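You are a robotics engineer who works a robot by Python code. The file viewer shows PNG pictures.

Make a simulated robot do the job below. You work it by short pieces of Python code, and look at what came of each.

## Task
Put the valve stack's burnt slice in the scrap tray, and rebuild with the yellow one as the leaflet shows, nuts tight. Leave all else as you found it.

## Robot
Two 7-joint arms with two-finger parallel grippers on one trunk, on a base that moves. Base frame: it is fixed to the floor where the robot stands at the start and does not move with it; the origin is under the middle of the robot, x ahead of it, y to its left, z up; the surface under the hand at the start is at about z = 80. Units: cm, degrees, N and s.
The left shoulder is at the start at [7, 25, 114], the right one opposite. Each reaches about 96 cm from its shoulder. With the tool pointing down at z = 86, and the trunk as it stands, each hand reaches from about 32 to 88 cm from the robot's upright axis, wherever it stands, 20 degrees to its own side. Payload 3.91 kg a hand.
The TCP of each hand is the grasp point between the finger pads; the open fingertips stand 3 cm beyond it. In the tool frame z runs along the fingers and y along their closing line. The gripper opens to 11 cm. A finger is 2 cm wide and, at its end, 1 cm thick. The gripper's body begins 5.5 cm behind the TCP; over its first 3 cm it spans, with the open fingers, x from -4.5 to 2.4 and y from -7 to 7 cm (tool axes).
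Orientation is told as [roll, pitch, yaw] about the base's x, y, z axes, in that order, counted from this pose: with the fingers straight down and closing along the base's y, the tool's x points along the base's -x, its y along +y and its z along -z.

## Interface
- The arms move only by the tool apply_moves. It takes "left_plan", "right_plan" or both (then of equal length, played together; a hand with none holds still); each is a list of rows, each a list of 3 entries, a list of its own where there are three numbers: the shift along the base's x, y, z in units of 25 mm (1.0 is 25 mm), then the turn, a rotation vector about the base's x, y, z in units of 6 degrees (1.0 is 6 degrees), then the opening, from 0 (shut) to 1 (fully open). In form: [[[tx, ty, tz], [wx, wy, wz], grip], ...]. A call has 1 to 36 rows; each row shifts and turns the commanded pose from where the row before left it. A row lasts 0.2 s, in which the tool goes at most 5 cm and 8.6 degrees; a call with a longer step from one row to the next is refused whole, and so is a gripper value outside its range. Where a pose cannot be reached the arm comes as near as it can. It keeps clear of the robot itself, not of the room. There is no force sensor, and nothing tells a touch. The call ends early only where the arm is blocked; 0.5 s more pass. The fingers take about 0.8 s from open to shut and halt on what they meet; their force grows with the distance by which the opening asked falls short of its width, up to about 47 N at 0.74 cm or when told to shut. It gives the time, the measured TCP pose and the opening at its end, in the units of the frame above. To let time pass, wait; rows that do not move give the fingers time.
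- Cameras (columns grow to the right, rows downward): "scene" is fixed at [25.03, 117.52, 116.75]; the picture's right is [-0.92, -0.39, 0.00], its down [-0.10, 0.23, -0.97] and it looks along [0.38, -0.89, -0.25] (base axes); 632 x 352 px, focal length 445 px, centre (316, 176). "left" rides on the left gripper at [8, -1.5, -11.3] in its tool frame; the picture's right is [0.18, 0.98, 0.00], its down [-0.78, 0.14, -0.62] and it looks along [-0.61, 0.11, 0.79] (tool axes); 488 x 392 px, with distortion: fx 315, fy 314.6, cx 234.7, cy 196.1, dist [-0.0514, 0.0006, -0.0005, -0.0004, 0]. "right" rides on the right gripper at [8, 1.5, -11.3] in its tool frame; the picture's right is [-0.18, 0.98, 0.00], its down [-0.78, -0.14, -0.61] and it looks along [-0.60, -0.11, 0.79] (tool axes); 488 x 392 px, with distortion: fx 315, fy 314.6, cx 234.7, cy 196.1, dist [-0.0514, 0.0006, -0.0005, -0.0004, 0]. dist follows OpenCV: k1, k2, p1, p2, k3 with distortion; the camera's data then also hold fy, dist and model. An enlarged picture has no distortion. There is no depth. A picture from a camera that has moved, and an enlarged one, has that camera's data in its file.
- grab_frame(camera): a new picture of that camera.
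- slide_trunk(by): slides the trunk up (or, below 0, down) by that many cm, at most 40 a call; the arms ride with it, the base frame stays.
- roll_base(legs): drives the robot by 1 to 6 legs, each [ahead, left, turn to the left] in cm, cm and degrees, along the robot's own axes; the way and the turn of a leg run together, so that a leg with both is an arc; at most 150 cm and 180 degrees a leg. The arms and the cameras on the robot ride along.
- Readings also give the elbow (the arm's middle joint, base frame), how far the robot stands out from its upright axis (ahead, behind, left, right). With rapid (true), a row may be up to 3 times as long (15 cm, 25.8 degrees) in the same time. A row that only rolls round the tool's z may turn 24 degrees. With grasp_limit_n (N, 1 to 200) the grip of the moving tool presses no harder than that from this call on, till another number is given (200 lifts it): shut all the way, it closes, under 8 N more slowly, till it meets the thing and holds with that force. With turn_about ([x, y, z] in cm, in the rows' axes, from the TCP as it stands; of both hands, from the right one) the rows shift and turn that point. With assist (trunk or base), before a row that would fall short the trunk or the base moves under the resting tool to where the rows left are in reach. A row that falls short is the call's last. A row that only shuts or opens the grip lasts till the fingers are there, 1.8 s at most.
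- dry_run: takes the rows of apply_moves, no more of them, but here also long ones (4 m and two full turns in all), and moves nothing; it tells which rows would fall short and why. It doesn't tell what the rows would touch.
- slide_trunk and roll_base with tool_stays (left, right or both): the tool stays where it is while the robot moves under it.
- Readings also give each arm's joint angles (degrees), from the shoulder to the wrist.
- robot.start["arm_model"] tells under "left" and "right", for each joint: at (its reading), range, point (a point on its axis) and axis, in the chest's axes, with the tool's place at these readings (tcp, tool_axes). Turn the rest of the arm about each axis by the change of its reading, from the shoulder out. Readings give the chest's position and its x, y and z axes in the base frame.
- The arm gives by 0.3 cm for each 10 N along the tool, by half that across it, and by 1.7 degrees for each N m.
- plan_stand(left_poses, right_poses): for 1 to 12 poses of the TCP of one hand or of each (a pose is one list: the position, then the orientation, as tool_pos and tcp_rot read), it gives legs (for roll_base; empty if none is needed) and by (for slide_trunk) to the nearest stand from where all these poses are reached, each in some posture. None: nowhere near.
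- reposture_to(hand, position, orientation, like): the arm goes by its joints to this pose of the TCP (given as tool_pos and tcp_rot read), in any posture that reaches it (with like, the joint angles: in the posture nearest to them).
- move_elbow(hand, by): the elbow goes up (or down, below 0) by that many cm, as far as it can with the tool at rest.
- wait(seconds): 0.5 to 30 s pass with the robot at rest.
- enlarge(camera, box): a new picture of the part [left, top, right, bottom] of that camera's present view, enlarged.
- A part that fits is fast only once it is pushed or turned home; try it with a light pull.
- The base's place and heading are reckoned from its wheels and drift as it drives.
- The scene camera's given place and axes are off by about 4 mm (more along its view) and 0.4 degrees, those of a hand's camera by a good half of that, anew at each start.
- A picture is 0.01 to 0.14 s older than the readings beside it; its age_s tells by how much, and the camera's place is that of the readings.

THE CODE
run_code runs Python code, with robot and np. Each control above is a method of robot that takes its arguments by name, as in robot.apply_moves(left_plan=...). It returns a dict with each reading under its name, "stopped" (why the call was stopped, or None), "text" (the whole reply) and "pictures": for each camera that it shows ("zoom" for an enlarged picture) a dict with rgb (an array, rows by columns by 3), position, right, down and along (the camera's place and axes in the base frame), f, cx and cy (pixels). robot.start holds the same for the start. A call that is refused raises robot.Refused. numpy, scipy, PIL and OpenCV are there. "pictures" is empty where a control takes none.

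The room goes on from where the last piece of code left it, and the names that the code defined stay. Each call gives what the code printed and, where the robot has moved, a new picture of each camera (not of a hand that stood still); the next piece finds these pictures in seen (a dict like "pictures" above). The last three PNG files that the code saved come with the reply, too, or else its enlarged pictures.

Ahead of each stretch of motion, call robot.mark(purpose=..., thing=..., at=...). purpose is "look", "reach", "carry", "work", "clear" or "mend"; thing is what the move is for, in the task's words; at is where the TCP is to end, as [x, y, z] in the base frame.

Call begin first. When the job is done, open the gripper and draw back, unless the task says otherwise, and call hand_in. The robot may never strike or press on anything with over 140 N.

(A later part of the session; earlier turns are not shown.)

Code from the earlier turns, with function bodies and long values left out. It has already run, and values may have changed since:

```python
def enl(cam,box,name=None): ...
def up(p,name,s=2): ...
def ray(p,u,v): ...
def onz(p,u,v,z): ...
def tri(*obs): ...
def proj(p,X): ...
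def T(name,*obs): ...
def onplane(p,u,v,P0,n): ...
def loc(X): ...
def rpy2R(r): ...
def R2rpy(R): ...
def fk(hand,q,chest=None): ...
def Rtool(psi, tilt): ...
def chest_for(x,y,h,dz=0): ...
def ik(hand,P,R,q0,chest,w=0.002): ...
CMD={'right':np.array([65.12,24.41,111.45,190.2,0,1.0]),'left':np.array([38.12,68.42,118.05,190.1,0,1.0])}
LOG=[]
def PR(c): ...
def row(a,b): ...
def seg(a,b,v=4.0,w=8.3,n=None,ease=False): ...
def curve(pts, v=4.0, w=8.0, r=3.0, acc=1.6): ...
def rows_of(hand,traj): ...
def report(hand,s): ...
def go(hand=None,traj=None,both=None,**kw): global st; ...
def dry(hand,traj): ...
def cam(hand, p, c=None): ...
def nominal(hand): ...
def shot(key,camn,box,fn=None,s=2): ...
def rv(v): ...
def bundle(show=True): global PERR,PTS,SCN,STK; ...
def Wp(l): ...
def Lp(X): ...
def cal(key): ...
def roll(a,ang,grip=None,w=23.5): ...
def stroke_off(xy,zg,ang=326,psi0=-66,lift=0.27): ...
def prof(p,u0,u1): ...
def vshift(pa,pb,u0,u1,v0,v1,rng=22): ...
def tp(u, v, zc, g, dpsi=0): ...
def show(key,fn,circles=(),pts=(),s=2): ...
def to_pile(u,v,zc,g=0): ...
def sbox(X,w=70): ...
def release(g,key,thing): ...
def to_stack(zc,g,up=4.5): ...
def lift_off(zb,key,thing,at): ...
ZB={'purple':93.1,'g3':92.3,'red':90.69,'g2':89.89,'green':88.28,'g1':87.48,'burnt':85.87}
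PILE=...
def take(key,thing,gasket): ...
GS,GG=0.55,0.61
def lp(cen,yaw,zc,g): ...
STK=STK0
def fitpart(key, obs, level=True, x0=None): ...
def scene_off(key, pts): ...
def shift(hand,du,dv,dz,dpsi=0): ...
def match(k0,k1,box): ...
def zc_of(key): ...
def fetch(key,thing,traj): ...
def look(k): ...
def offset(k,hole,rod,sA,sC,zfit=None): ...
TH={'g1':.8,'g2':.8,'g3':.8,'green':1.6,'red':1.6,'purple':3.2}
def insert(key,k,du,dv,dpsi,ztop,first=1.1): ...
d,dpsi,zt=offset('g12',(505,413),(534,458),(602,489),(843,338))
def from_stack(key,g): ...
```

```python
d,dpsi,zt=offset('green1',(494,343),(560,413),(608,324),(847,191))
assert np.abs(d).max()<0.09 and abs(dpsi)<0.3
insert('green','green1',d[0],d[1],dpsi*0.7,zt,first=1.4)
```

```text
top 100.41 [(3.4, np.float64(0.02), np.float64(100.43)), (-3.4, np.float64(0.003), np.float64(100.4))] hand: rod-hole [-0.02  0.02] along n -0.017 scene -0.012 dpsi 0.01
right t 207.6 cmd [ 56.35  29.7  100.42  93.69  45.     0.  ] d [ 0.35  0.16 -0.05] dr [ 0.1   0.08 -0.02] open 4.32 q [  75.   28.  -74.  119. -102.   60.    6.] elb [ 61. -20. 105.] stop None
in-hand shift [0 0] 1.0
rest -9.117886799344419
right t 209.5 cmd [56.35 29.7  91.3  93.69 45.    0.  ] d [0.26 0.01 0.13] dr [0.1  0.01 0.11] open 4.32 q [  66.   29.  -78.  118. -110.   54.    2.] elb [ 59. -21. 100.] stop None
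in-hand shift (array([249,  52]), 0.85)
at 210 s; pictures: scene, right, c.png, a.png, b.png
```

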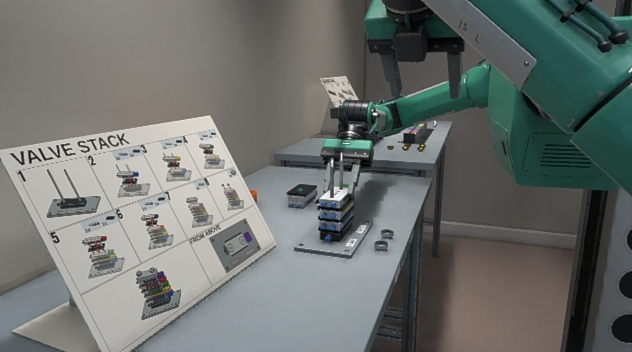

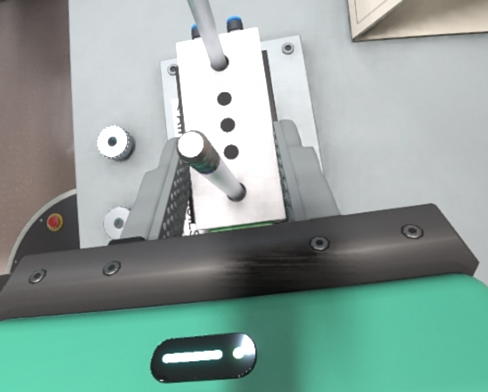

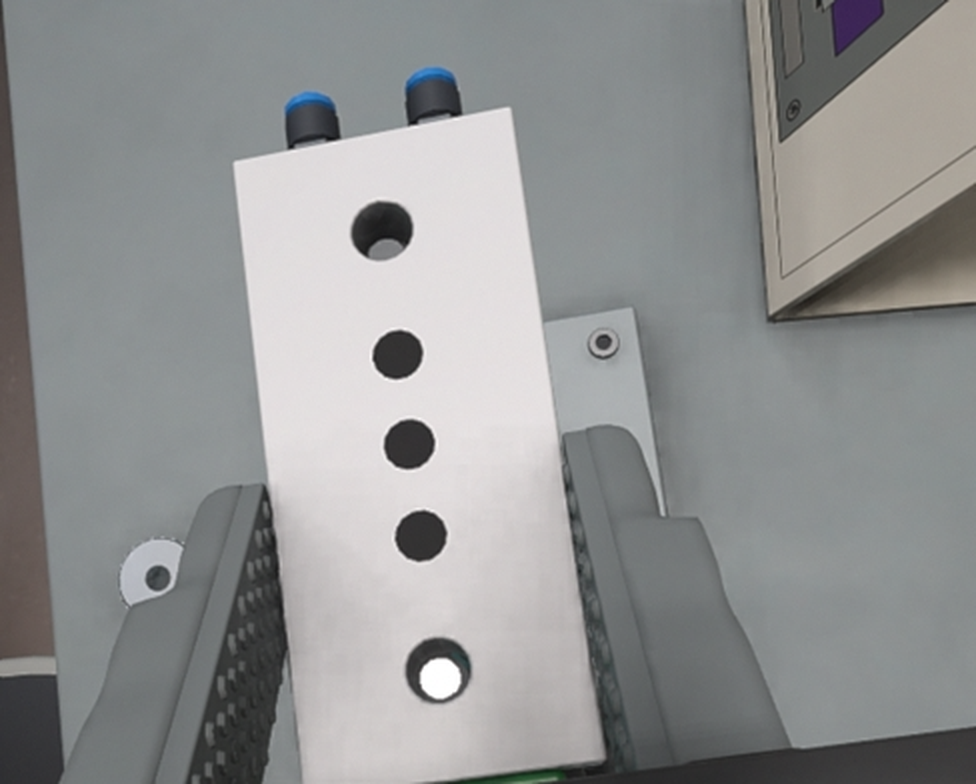

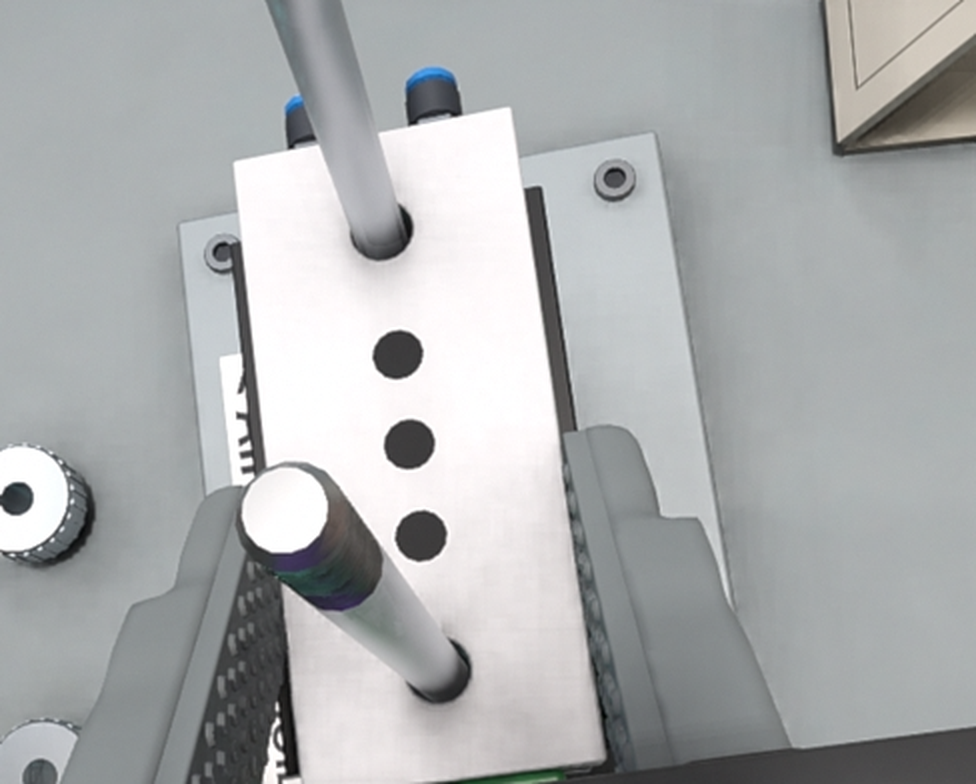

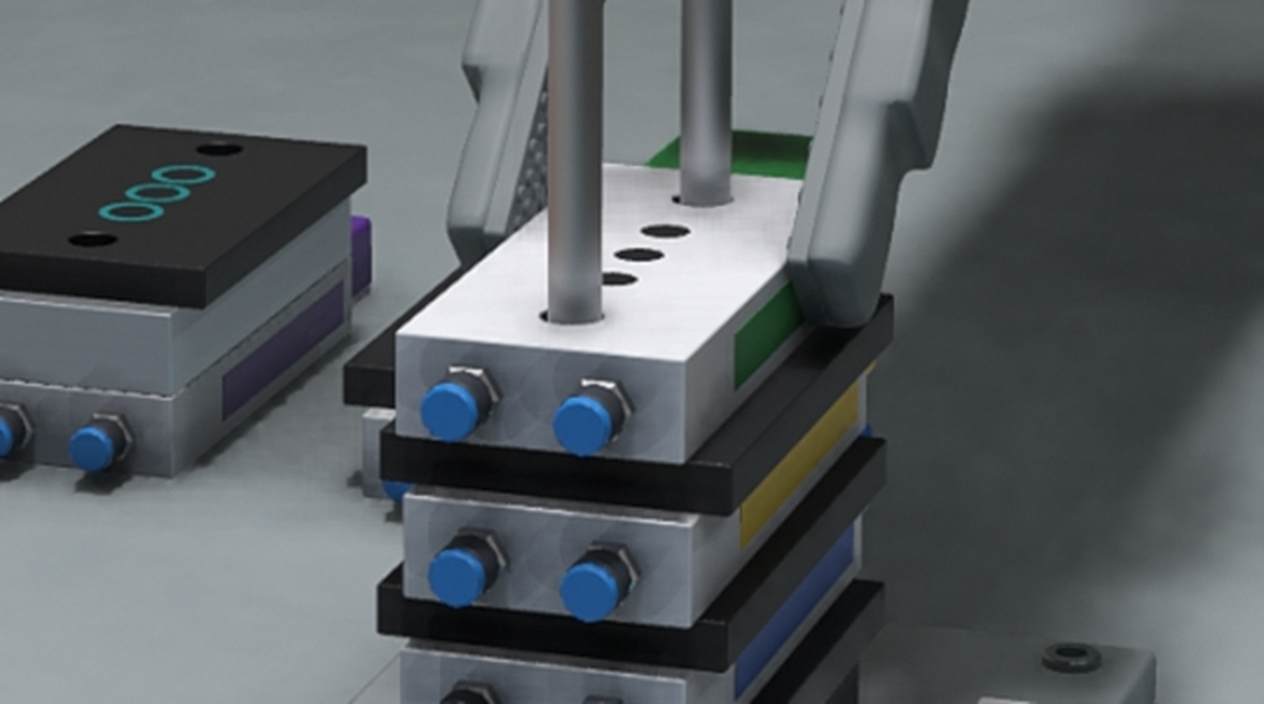

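```python
release(GS,'x',"green slice")
fetch('g2',"middle gasket",from_stack('g2',0.59))
```

```text
right t 210.2 cmd [56.35 29.7  91.3  93.69 45.    0.55] d [ 0.34 -0.01 -0.08] dr [-0.01  0.14  0.15] open 5.99 q [  66.   29.  -78.  118. -110.   54.    2.] elb [ 59. -21. 100.] stop None
right t 212.8 cmd [65.71  9.24 83.78 93.68 45.    0.59] d [ 0.36  0.1  -0.14] dr [-0.01  0.14  0.16] open 6.55 q [ 57.  55. -74. 111. -84.  48. -41.] elb [ 49. -37. 101.] stop None
shift since release (px, 33 per cm) [-2  0] 0.98
right t 213.8 cmd [65.71  9.24 83.78 93.68 45.    0.  ] d [ 0.39  0.11 -0.05] dr [-0.12  0.28  0.2 ] open 5.3 q [ 57.  55. -74. 111. -84.  48. -41.] elb [ 49. -37. 101.] stop None
right t 216.8 cmd [ 56.38  29.68 100.92  93.68  45.     0.  ] d [ 0.4   0.21 -0.02] dr [-0.12  0.28  0.2 ] open 5.3 q [  78.   28.  -76.  119. -100.   58.    6.] elb [ 61. -20. 107.] stop None
at 217 s; pictures: scene, right, c.png, a.png, b.png
```

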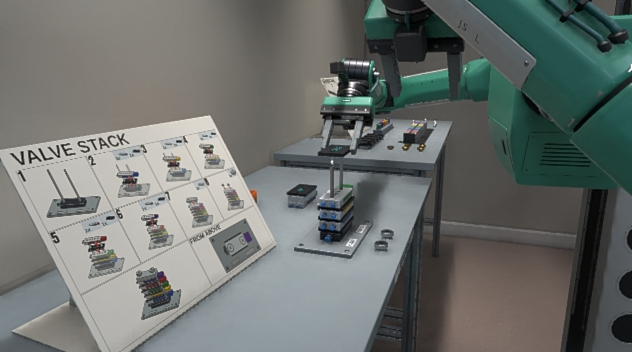

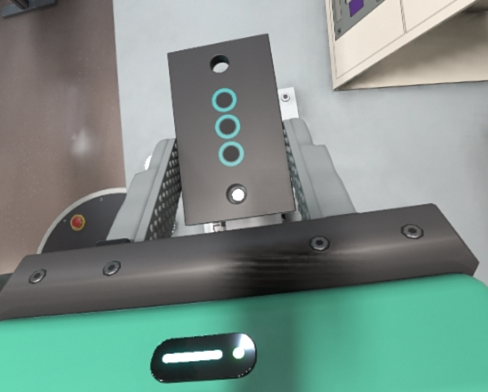

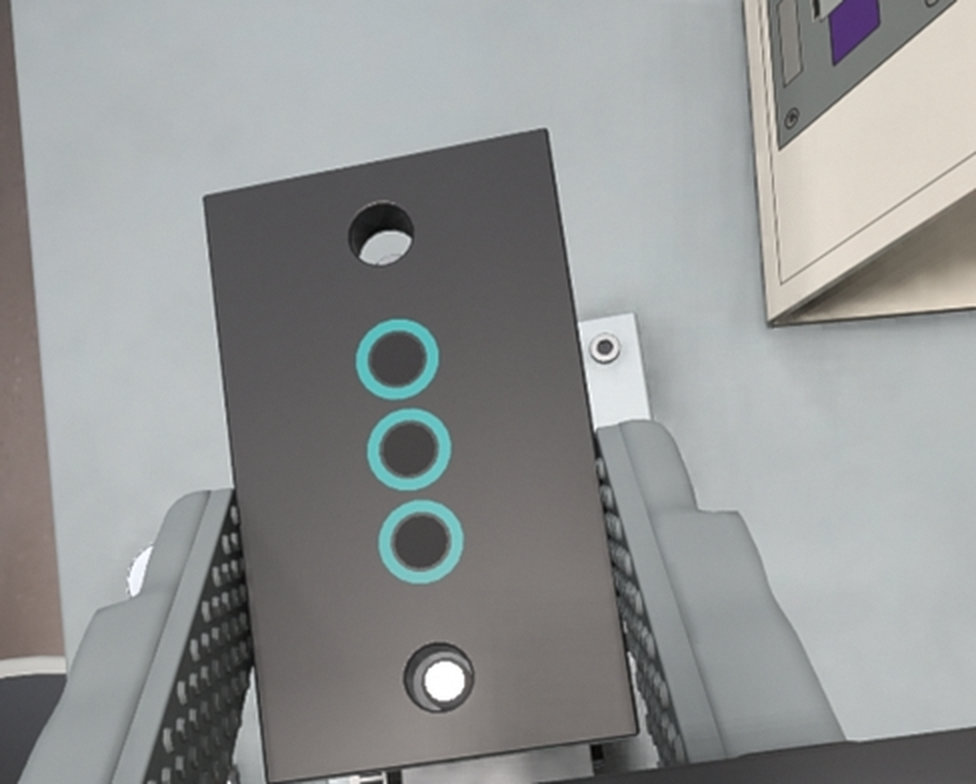

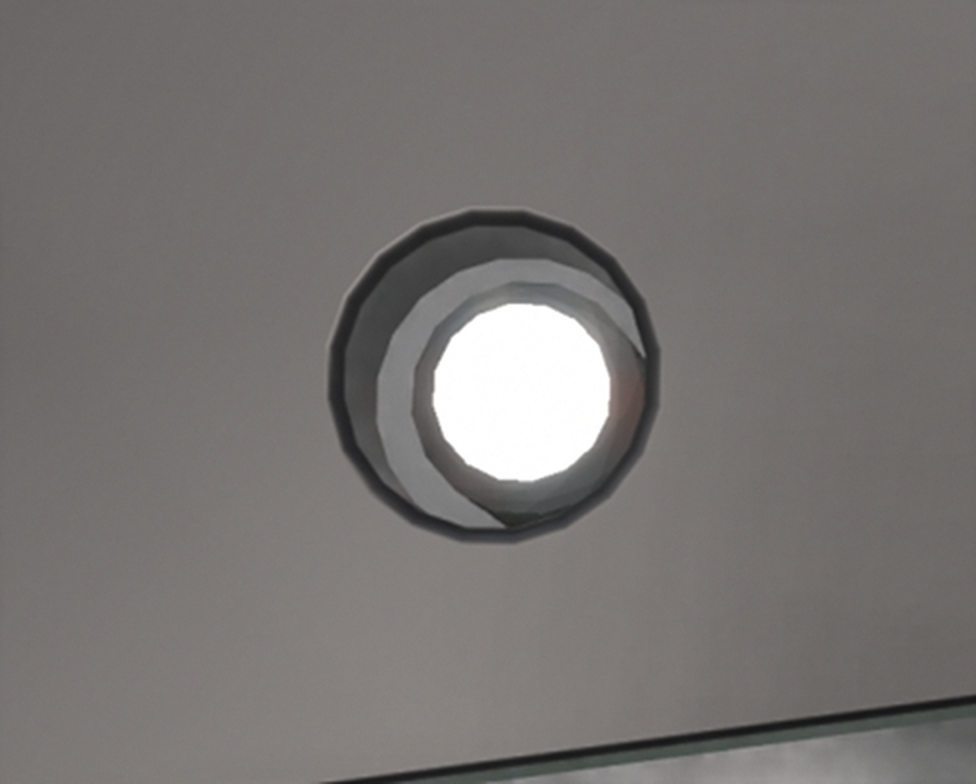

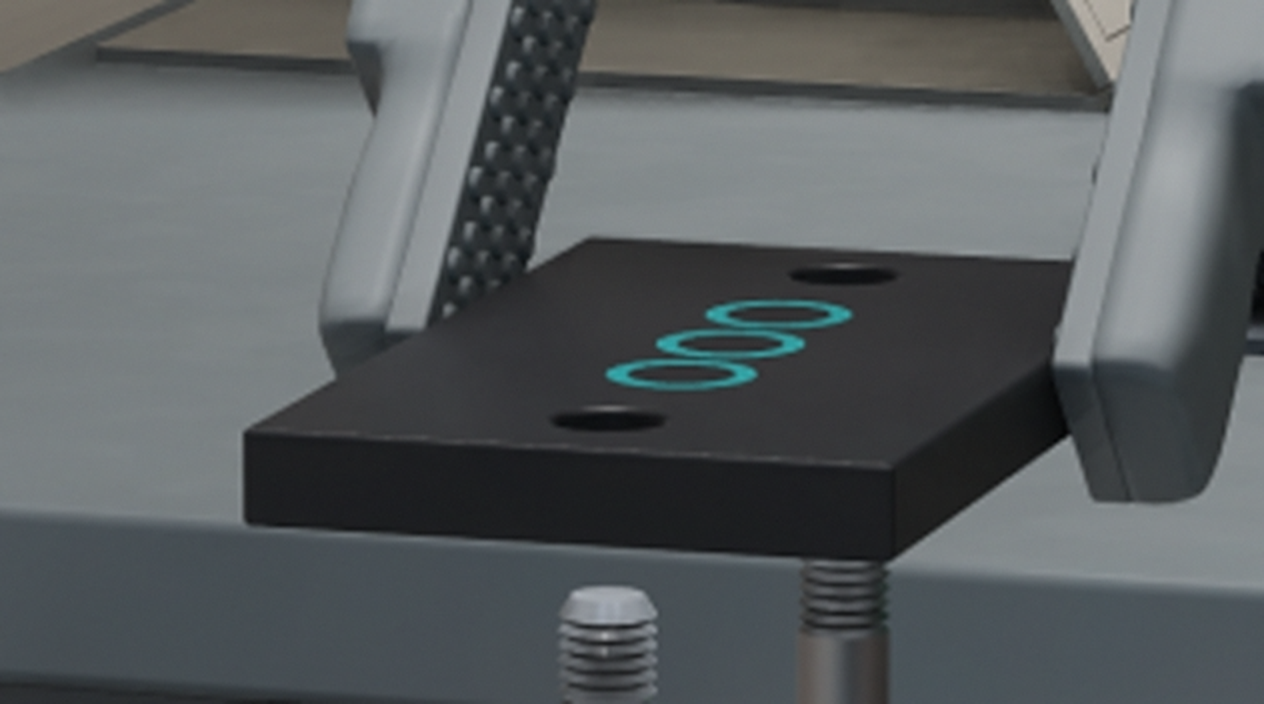

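```python
d,dpsi,zt=offset('g21',(495,376),(521,392),(609,418),(843,274))
assert np.abs(d).max()<0.16 and abs(dpsi)<0.3
insert('g2','g21',d[0],d[1]*0.9,dpsi*0.7,zt,first=1.4)
```

```text
top 99.65 [(3.4, np.float64(0.01), np.float64(99.67)), (-3.4, np.float64(0.032), np.float64(99.68))] hand: rod-hole [-0.07  0.12] along n -0.032 scene -0.041 dpsi -0.33
Traceback (most recent call last):
  File "code66", line 3, in <module>
    assert np.abs(d).max()<0.16 and abs(dpsi)<0.3
           ^^^^^^^^^^^^^^^^^^^^^^^^^^^^^^^^^^^^^^
AssertionError
at 217 s; pictures: none, as the robot has not moved
```

```python
insert('g2','g21',d[0],d[1]*0.9,-0.25,zt,first=1.4)
```

```text
right t 217.8 cmd [56.3  29.79 99.52 93.43 45.    0.  ] d [ 0.29  0.02 -0.04] dr [-0.12  0.28  0.45] open 5.3 q [  76.   28.  -77.  119. -102.   57.    6.] elb [ 61. -20. 106.] stop None
in-hand shift [0 0] 1.0
rest -7.547353618709948
right t 219.4 cmd [56.3  29.79 91.97 93.43 45.    0.  ] d [0.27 0.05 0.29] dr [-0.1  -0.01  0.07] open 5.3 q [  70.   29.  -81.  118. -110.   52.    4.] elb [ 60. -20. 102.] stop None
in-hand shift (array([ 0, -1]), 0.99)
at 219 s; pictures: scene, right, c.png, a.png, b.png
```

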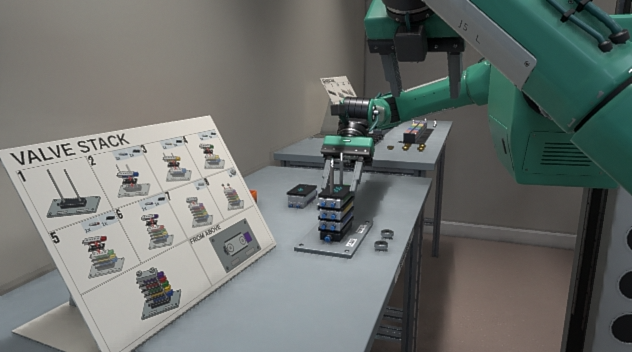

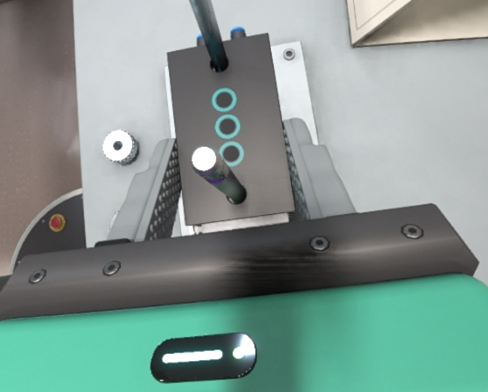

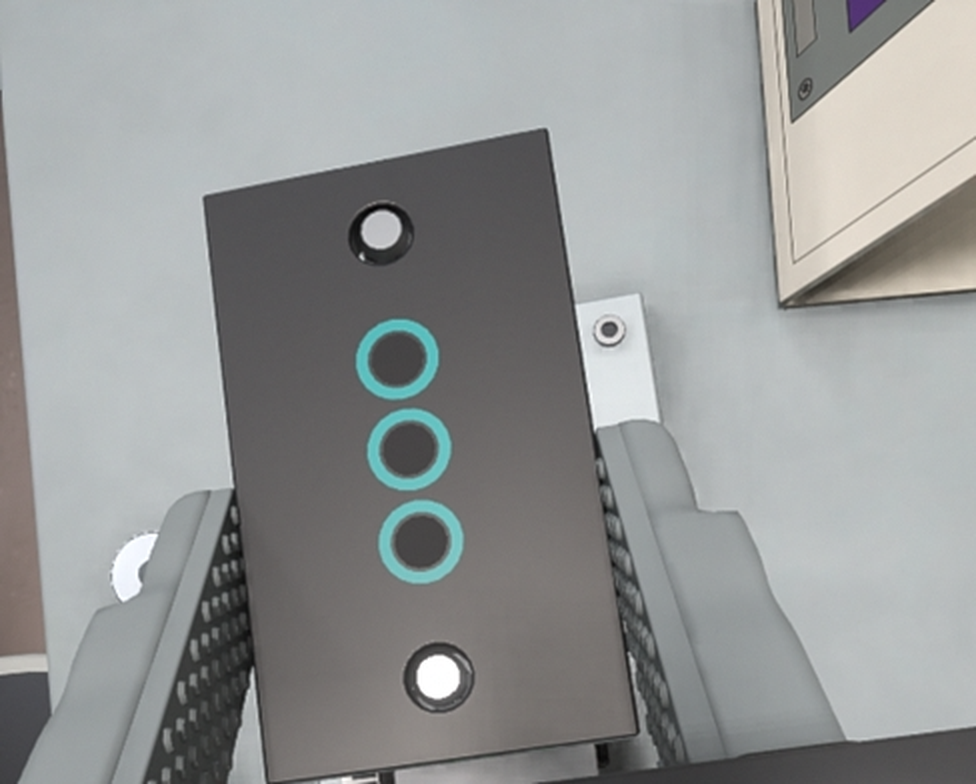

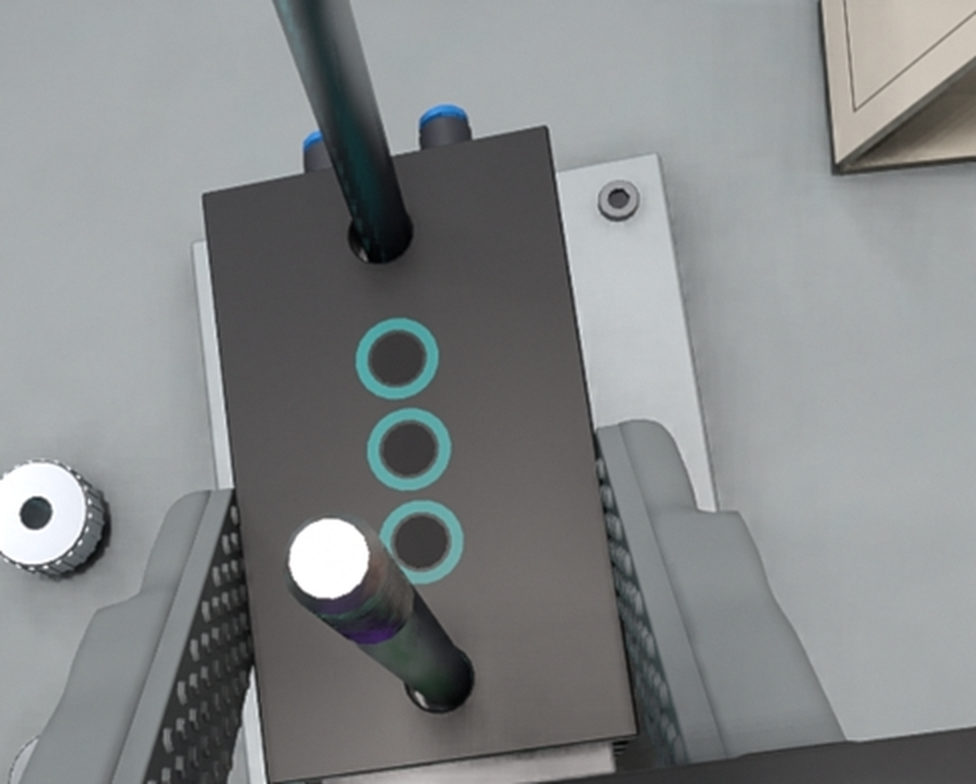

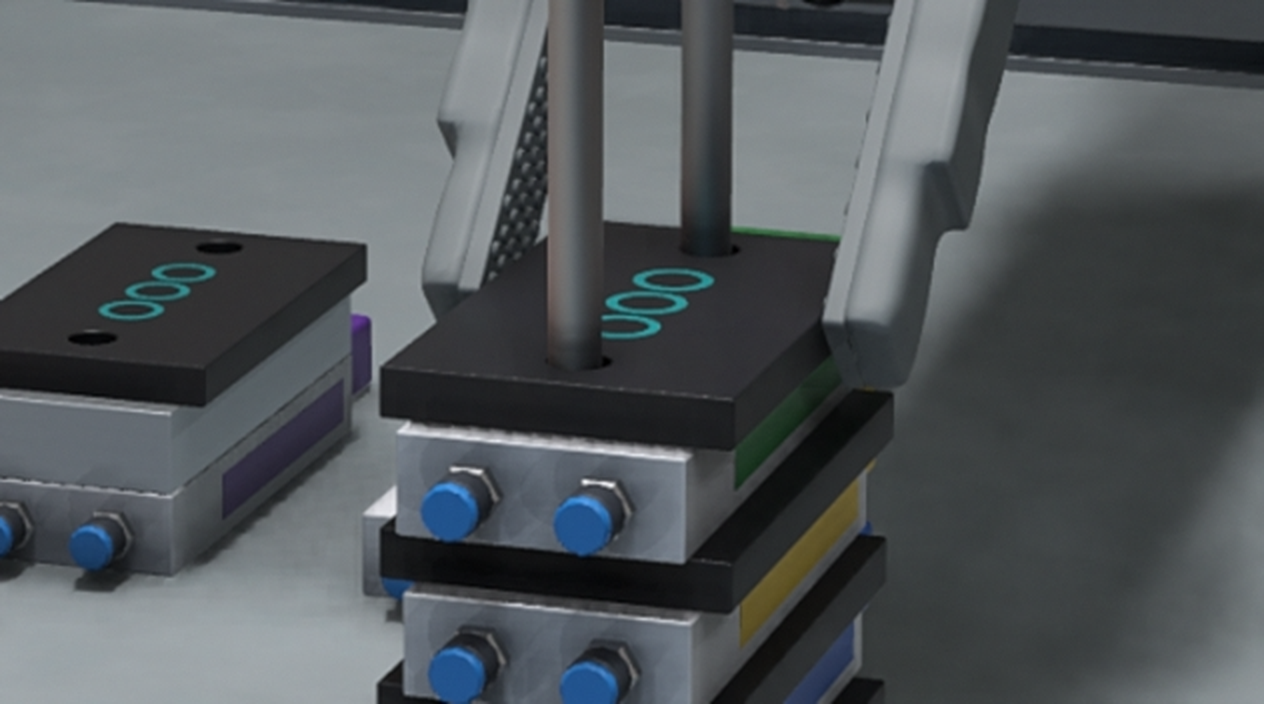

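```python
release(GG,'x',"middle gasket")
fetch('red',"red slice",from_stack('red',GS))
```

```text
right t 219.9 cmd [56.3  29.79 91.97 93.43 45.    0.61] d [ 0.3   0.05 -0.12] dr [-0.01  0.14  0.31] open 6.78 q [  70.   29.  -82.  118. -110.   52.    4.] elb [ 60. -20. 102.] stop None
right t 222.7 cmd [65.71  9.24 83.08 93.68 45.    0.55] d [ 0.29  0.18 -0.19] dr [-0.01  0.21  0.03] open 6.05 q [ 58.  55. -78. 111. -83.  46. -42.] elb [ 50. -37. 101.] stop None
shift since release (px, 33 per cm) [-4 -5] 0.98
right t 223.7 cmd [65.71  9.24 83.08 93.68 45.    0.  ] d [ 0.31  0.14 -0.18] dr [-0.21  0.13 -0.14] open 4.32 q [ 60.  55. -79. 111. -83.  45. -42.] elb [ 50. -37. 102.] stop None
right t 226.8 cmd [ 56.38  29.68 101.82  93.68  45.     0.  ] d [ 0.15  0.22 -0.05] dr [ 0.2  -0.06 -0.16] open 4.32 q [ 82.  29. -78. 120. -98.  55.   8.] elb [ 62. -20. 109.] stop None
at 227 s; pictures: scene, right, c.png, a.png, b.png
```

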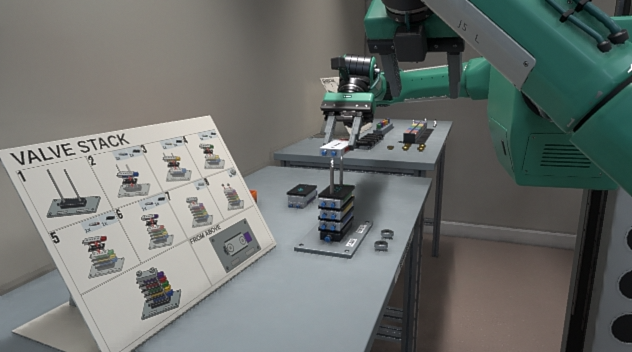

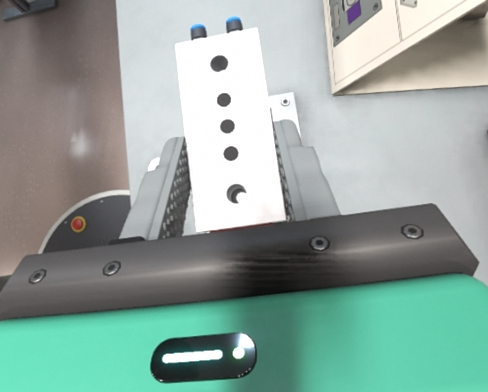

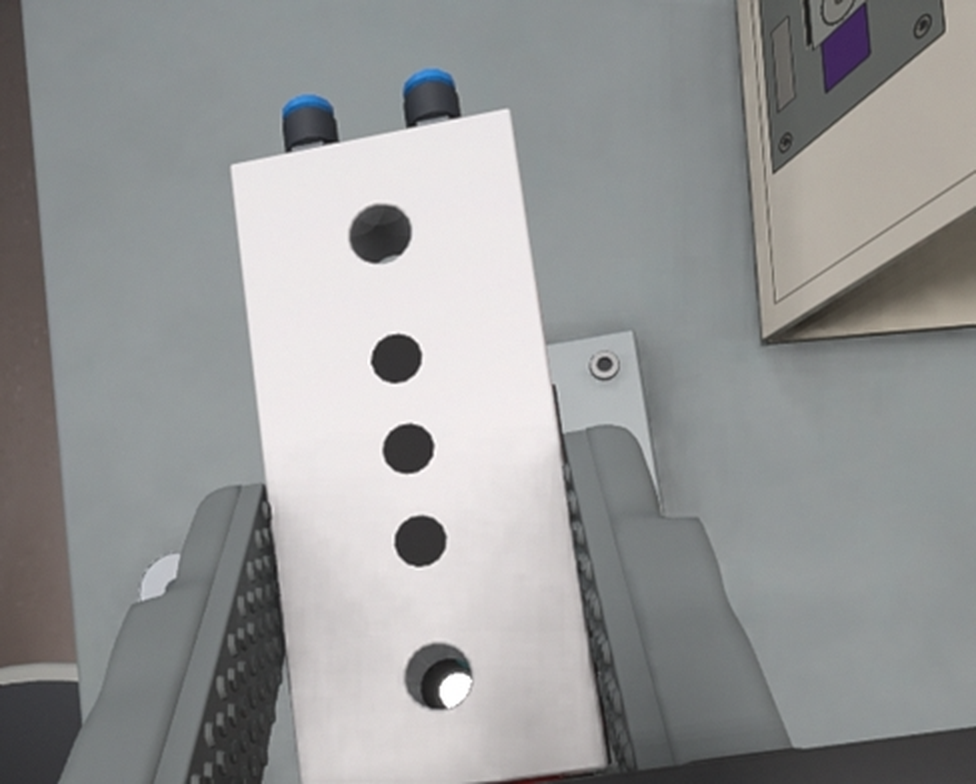

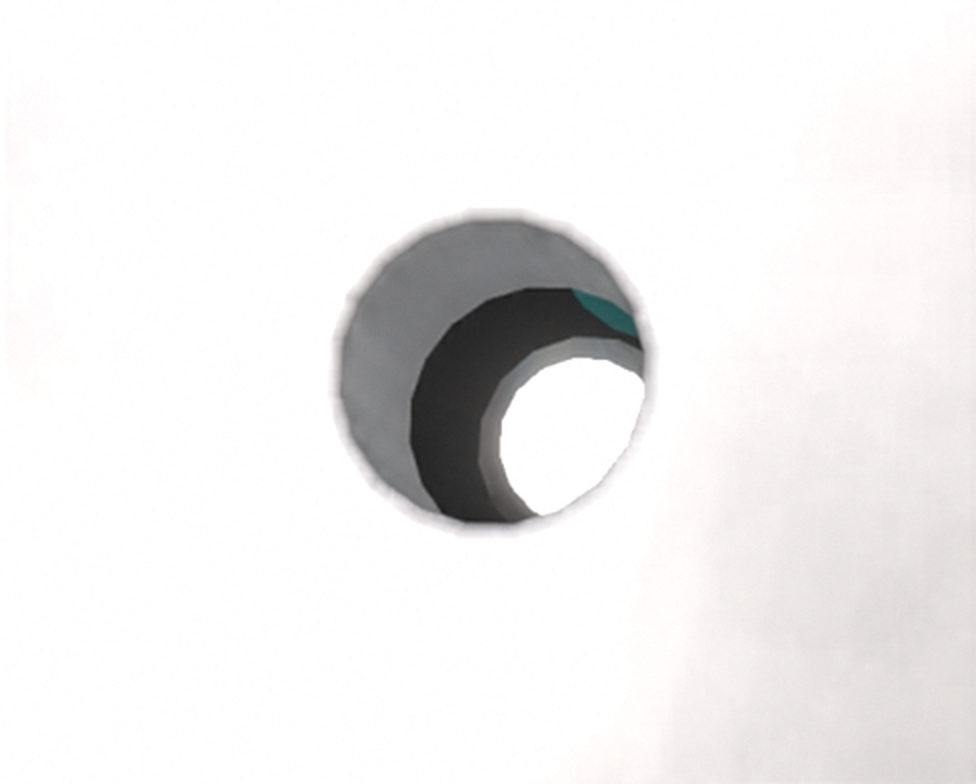

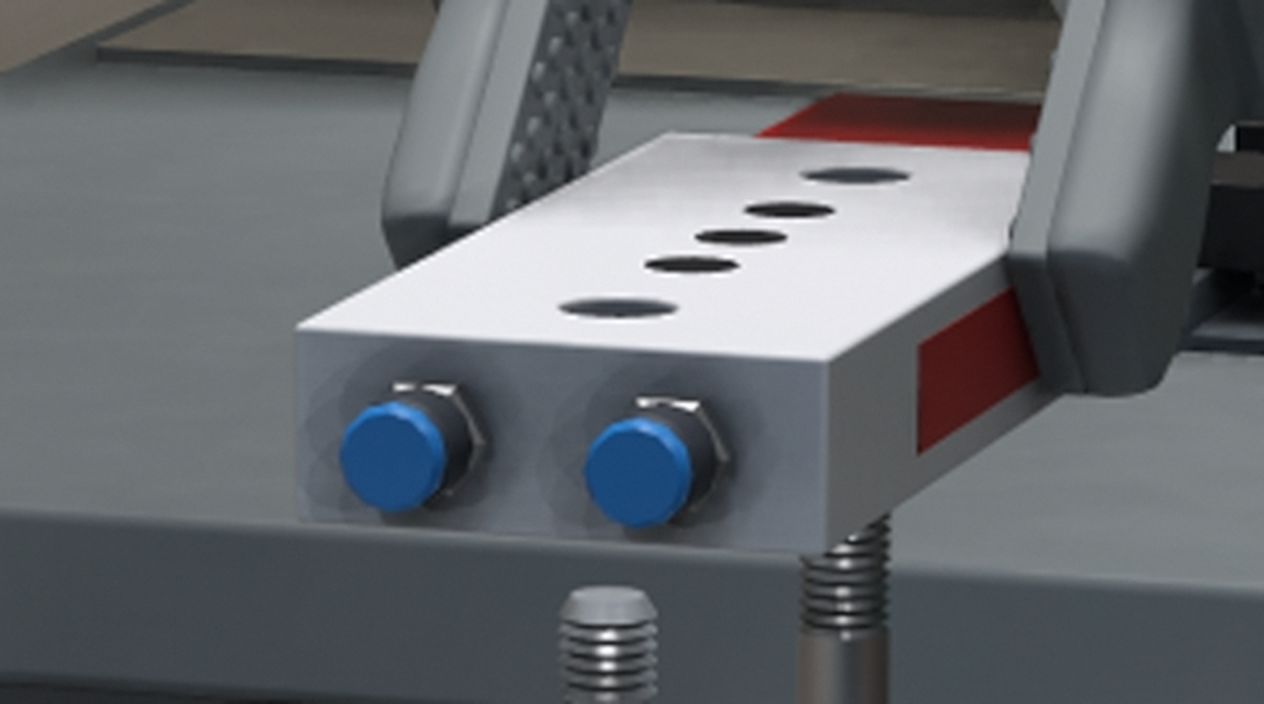

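```python
d,dpsi,zt=offset('red1',(495,372),(584,441),(618,308),(855,175))
assert np.abs(d).max()<0.16 and abs(dpsi)<0.45
insert('red','red1',d[0],d[1]*0.9,dpsi*0.7,zt-0.05,first=1.5)
```

```text
top 100.54 [(3.4, np.float64(-0.059), np.float64(100.56)), (-3.4, np.float64(-0.064), np.float64(100.53))] hand: rod-hole [0.04 0.02] along n 0.046 scene 0.055 dpsi -0.1
right t 227.8 cmd [ 56.42  29.7  100.32  93.62  45.     0.  ] d [0.27 0.26 0.03] dr [ 0.2  -0.06 -0.09] open 4.32 q [  80.   29.  -79.  119. -100.   54.    7.] elb [ 61. -20. 109.] stop None
in-hand shift [0 0] 1.0
rest -6.688573468714992
right t 229.4 cmd [56.42 29.7  93.63 93.62 45.    0.  ] d [0.25 0.17 0.13] dr [ 0.2   0.01 -0.02] open 4.32 q [  74.   30.  -84.  118. -107.   50.    5.] elb [ 61. -21. 105.] stop None
in-hand shift (array([ 18, 154]), 0.93)
at 229 s; pictures: scene, right, c.png, a.png, b.png
```

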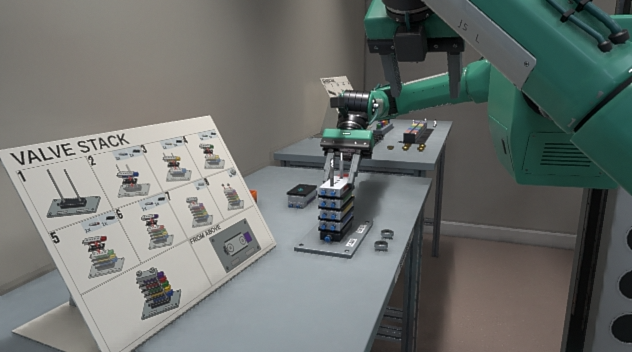

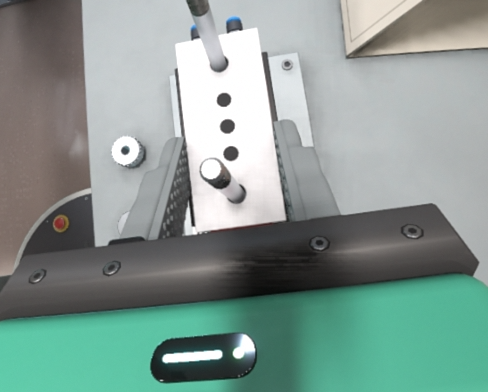

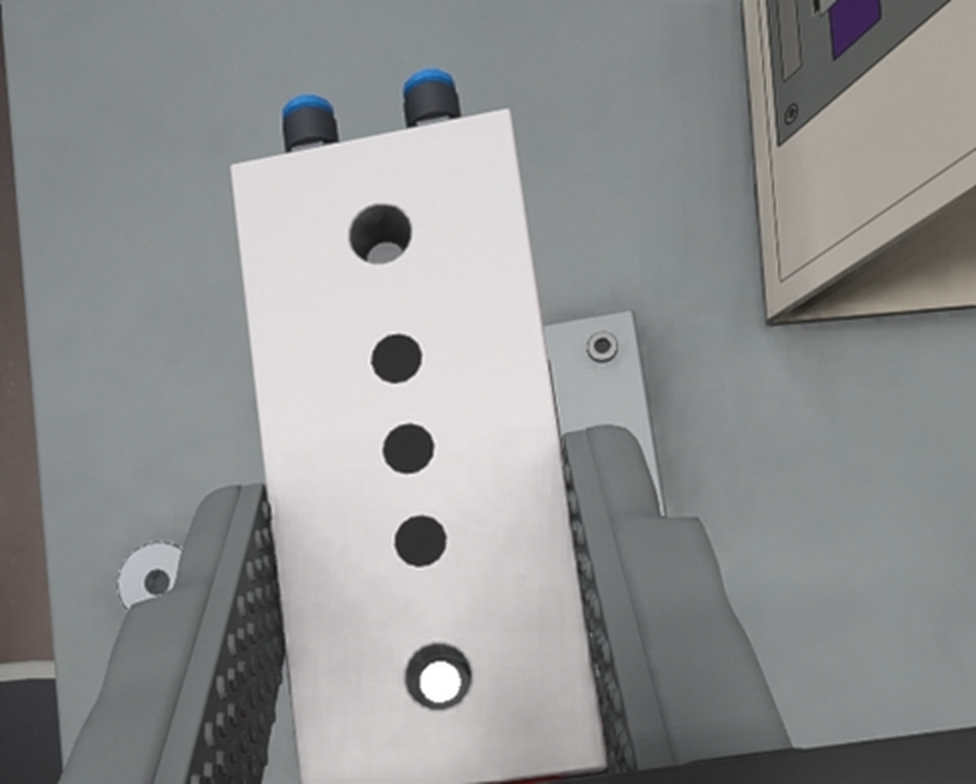

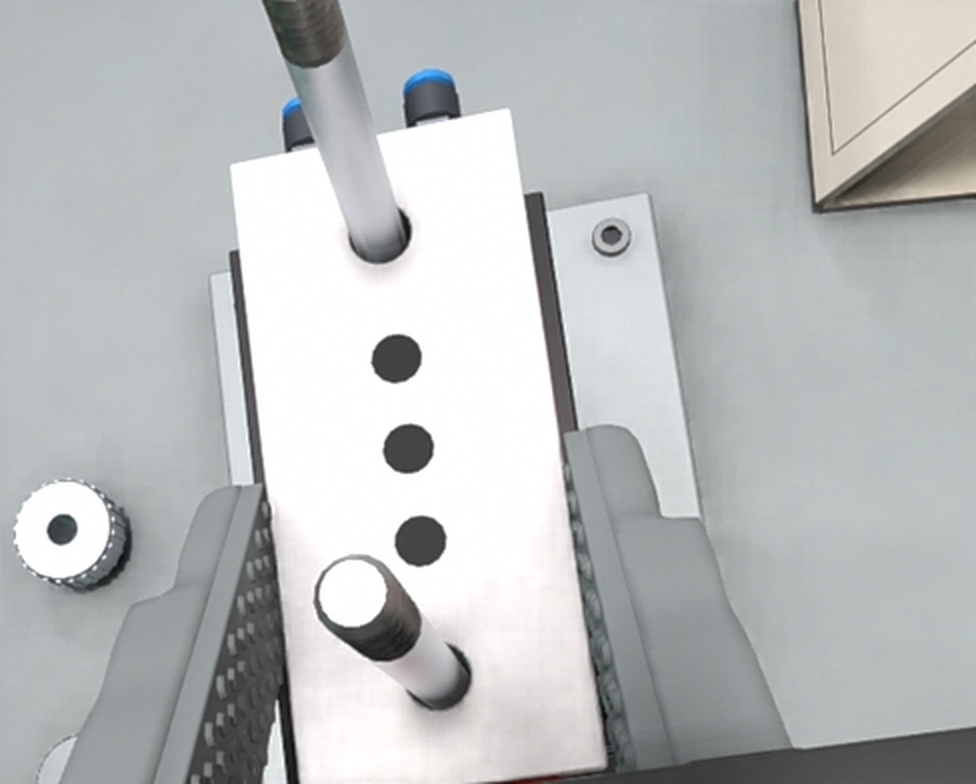

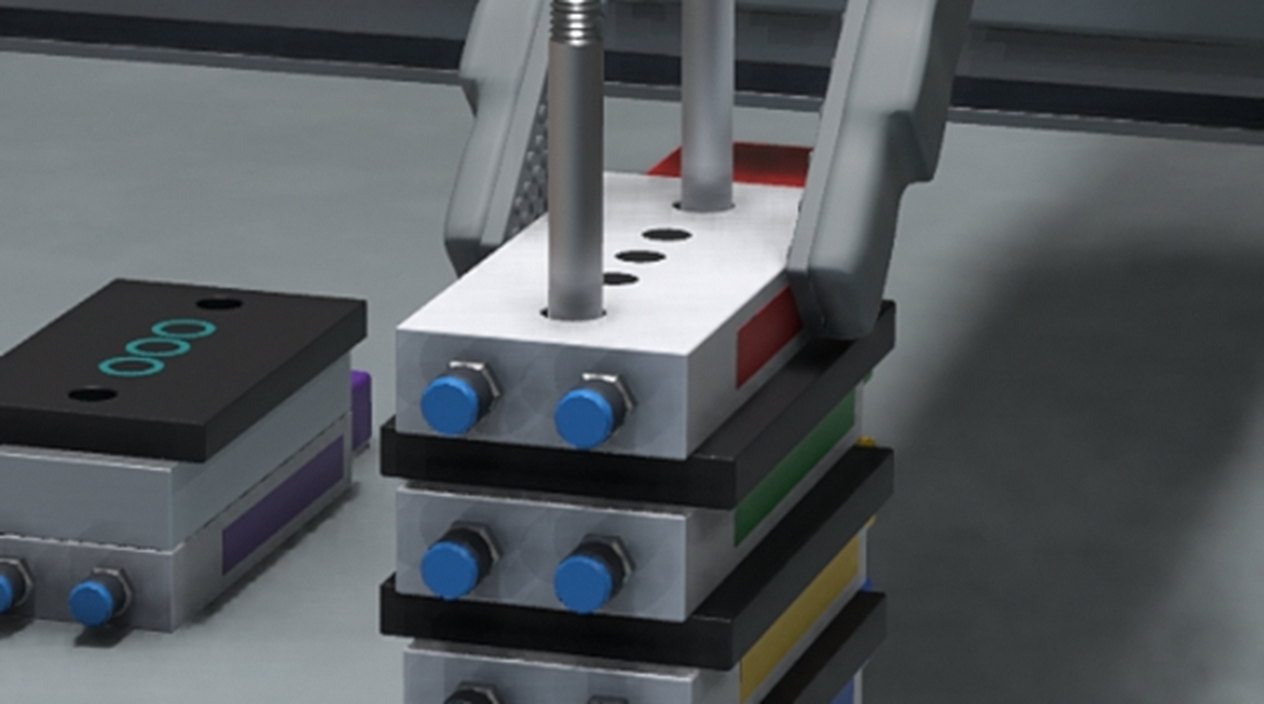

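```python
release(GS,'x',"red slice")
fetch('g3',"top gasket",from_stack('g3',0.66))
```

```text
right t 230.0 cmd [56.42 29.7  93.63 93.62 45.    0.55] d [ 0.27  0.01 -0.01] dr [0.09 0.22 0.1 ] open 6.04 q [  74.   30.  -84.  118. -107.   50.    5.] elb [ 60. -21. 105.] stop None
right t 233.7 cmd [73.69  9.75 85.36 93.68 45.    0.66] d [0.36 0.07 0.12] dr [0.09 0.22 0.03] open 7.23 q [ 65.  50. -78.  97. -74.  51. -50.] elb [ 53. -33. 103.] stop None
shift since release (px, 33 per cm) [ 0 -1] 0.99
right t 234.8 cmd [73.69  9.75 85.36 93.68 45.    0.  ] d [ 0.27  0.16 -0.16] dr [-0.11  0.21 -0.07] open 5.28 q [ 65.  50. -78.  97. -74.  51. -50.] elb [ 53. -33. 103.] stop None
right t 238.5 cmd [ 56.38  29.68 100.92  93.68  45.     0.  ] d [0.36 0.12 0.06] dr [-0.11  0.21 -0.07] open 5.28 q [ 83.  29. -82. 119. -98.  52.   7.] elb [ 61. -20. 110.] stop None
at 239 s; pictures: scene, right, c.png, a.png, b.png
```

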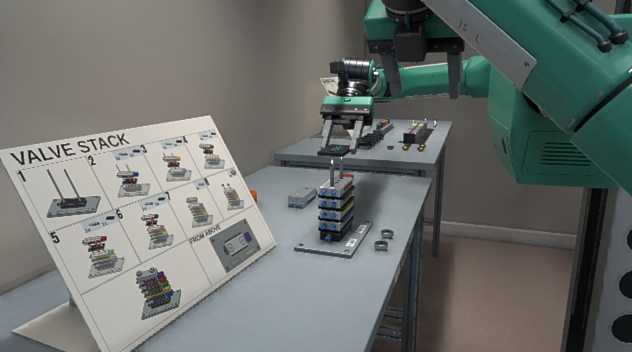

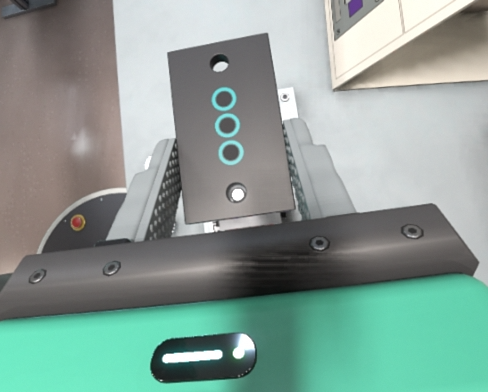

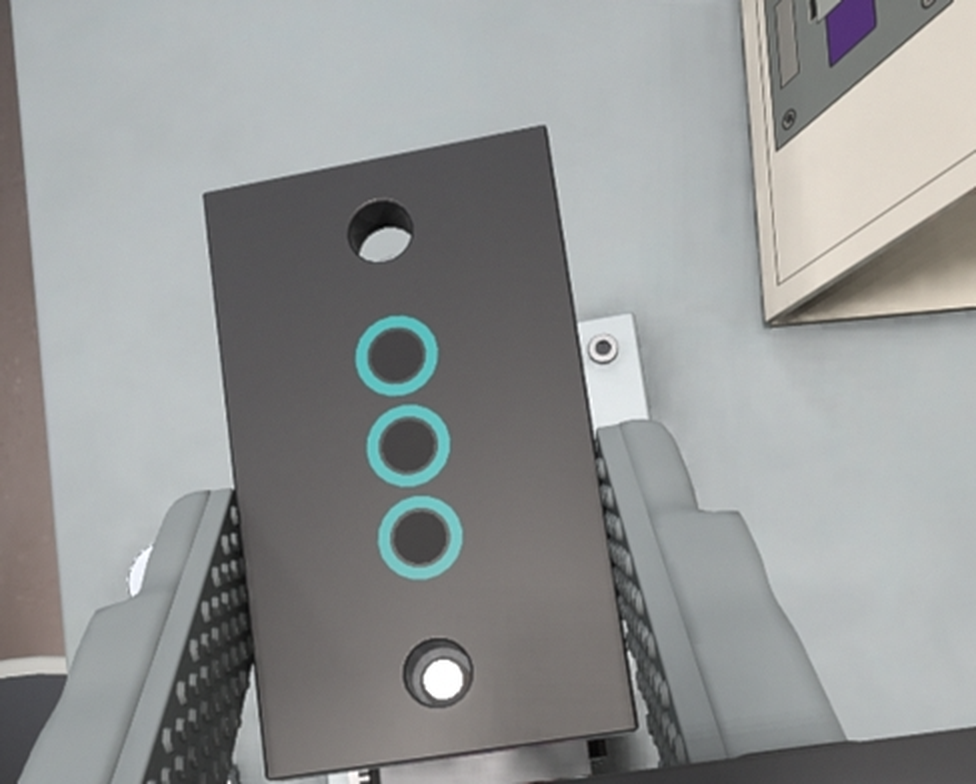

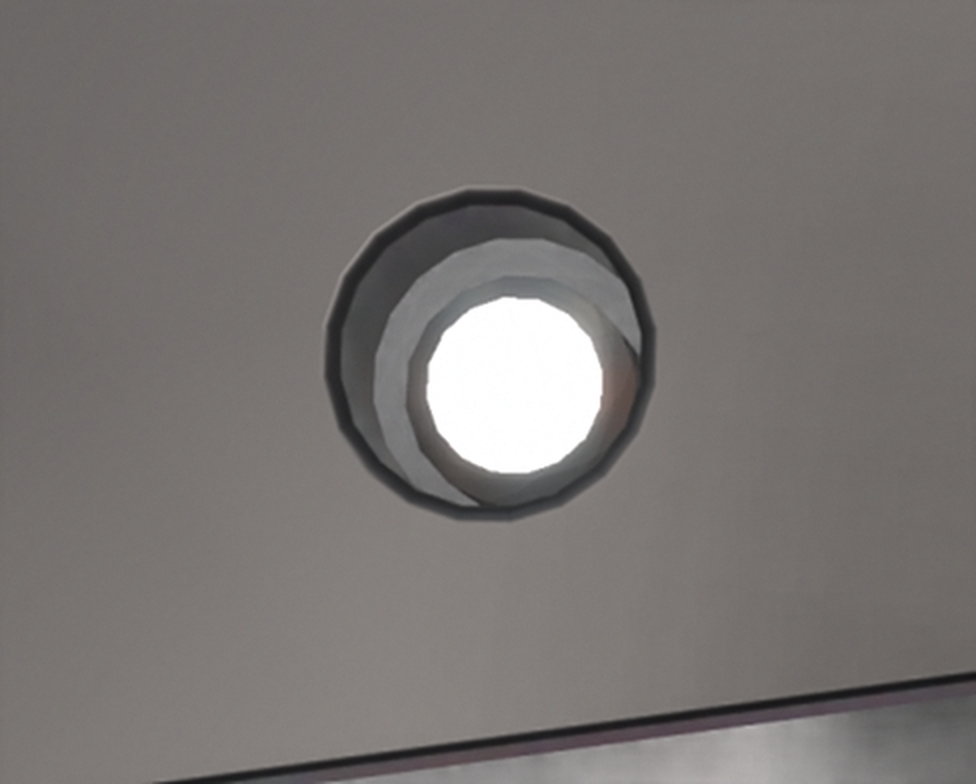

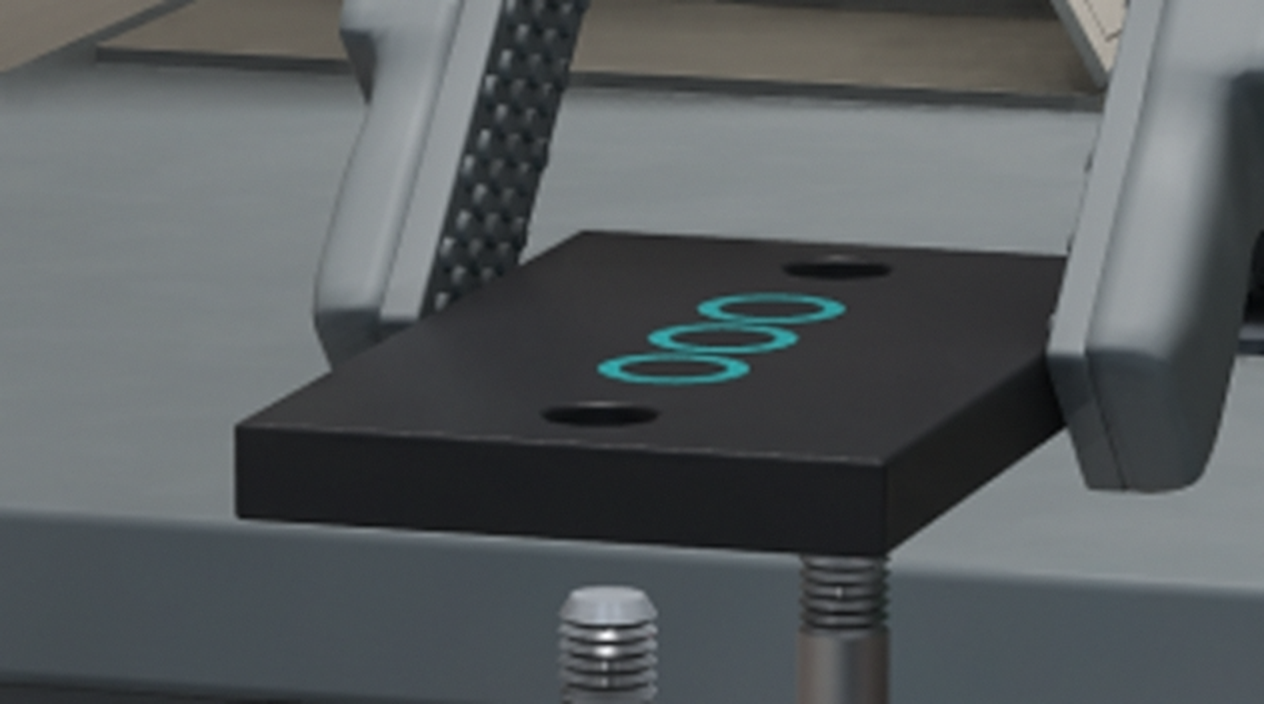

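```python
d,dpsi,zt=offset('g31',(490,354),(514,385),(601,413),(837,267))
assert np.abs(d).max()<0.16 and abs(dpsi)<0.45
insert('g3','g31',d[0]*0.8,d[1]*0.9,dpsi*0.7,zt-0.05,first=1.5)
```

```text
top 99.71 [(3.4, np.float64(0.074), np.float64(99.71)), (-3.4, np.float64(0.083), np.float64(99.74))] hand: rod-hole [-0.09  0.09] along n -0.061 scene -0.092 dpsi -0.22
right t 239.5 cmd [56.3  29.76 99.42 93.53 45.    0.  ] d [ 0.3   0.07 -0.04] dr [-0.11  0.21  0.08] open 5.28 q [  82.   29.  -83.  119. -100.   52.    7.] elb [ 61. -21. 109.] stop None
in-hand shift [0 0] 1.0
rest -5.0445143272150545
right t 240.7 cmd [56.3  29.76 94.38 93.53 45.    0.  ] d [0.34 0.13 0.2 ] dr [0.19 0.22 0.18] open 5.28 q [  78.   30.  -86.  119. -105.   48.    7.] elb [ 61. -21. 106.] stop None
in-hand shift (array([0, 0]), 1.0)
at 241 s; pictures: scene, right, c.png, a.png, b.png
```

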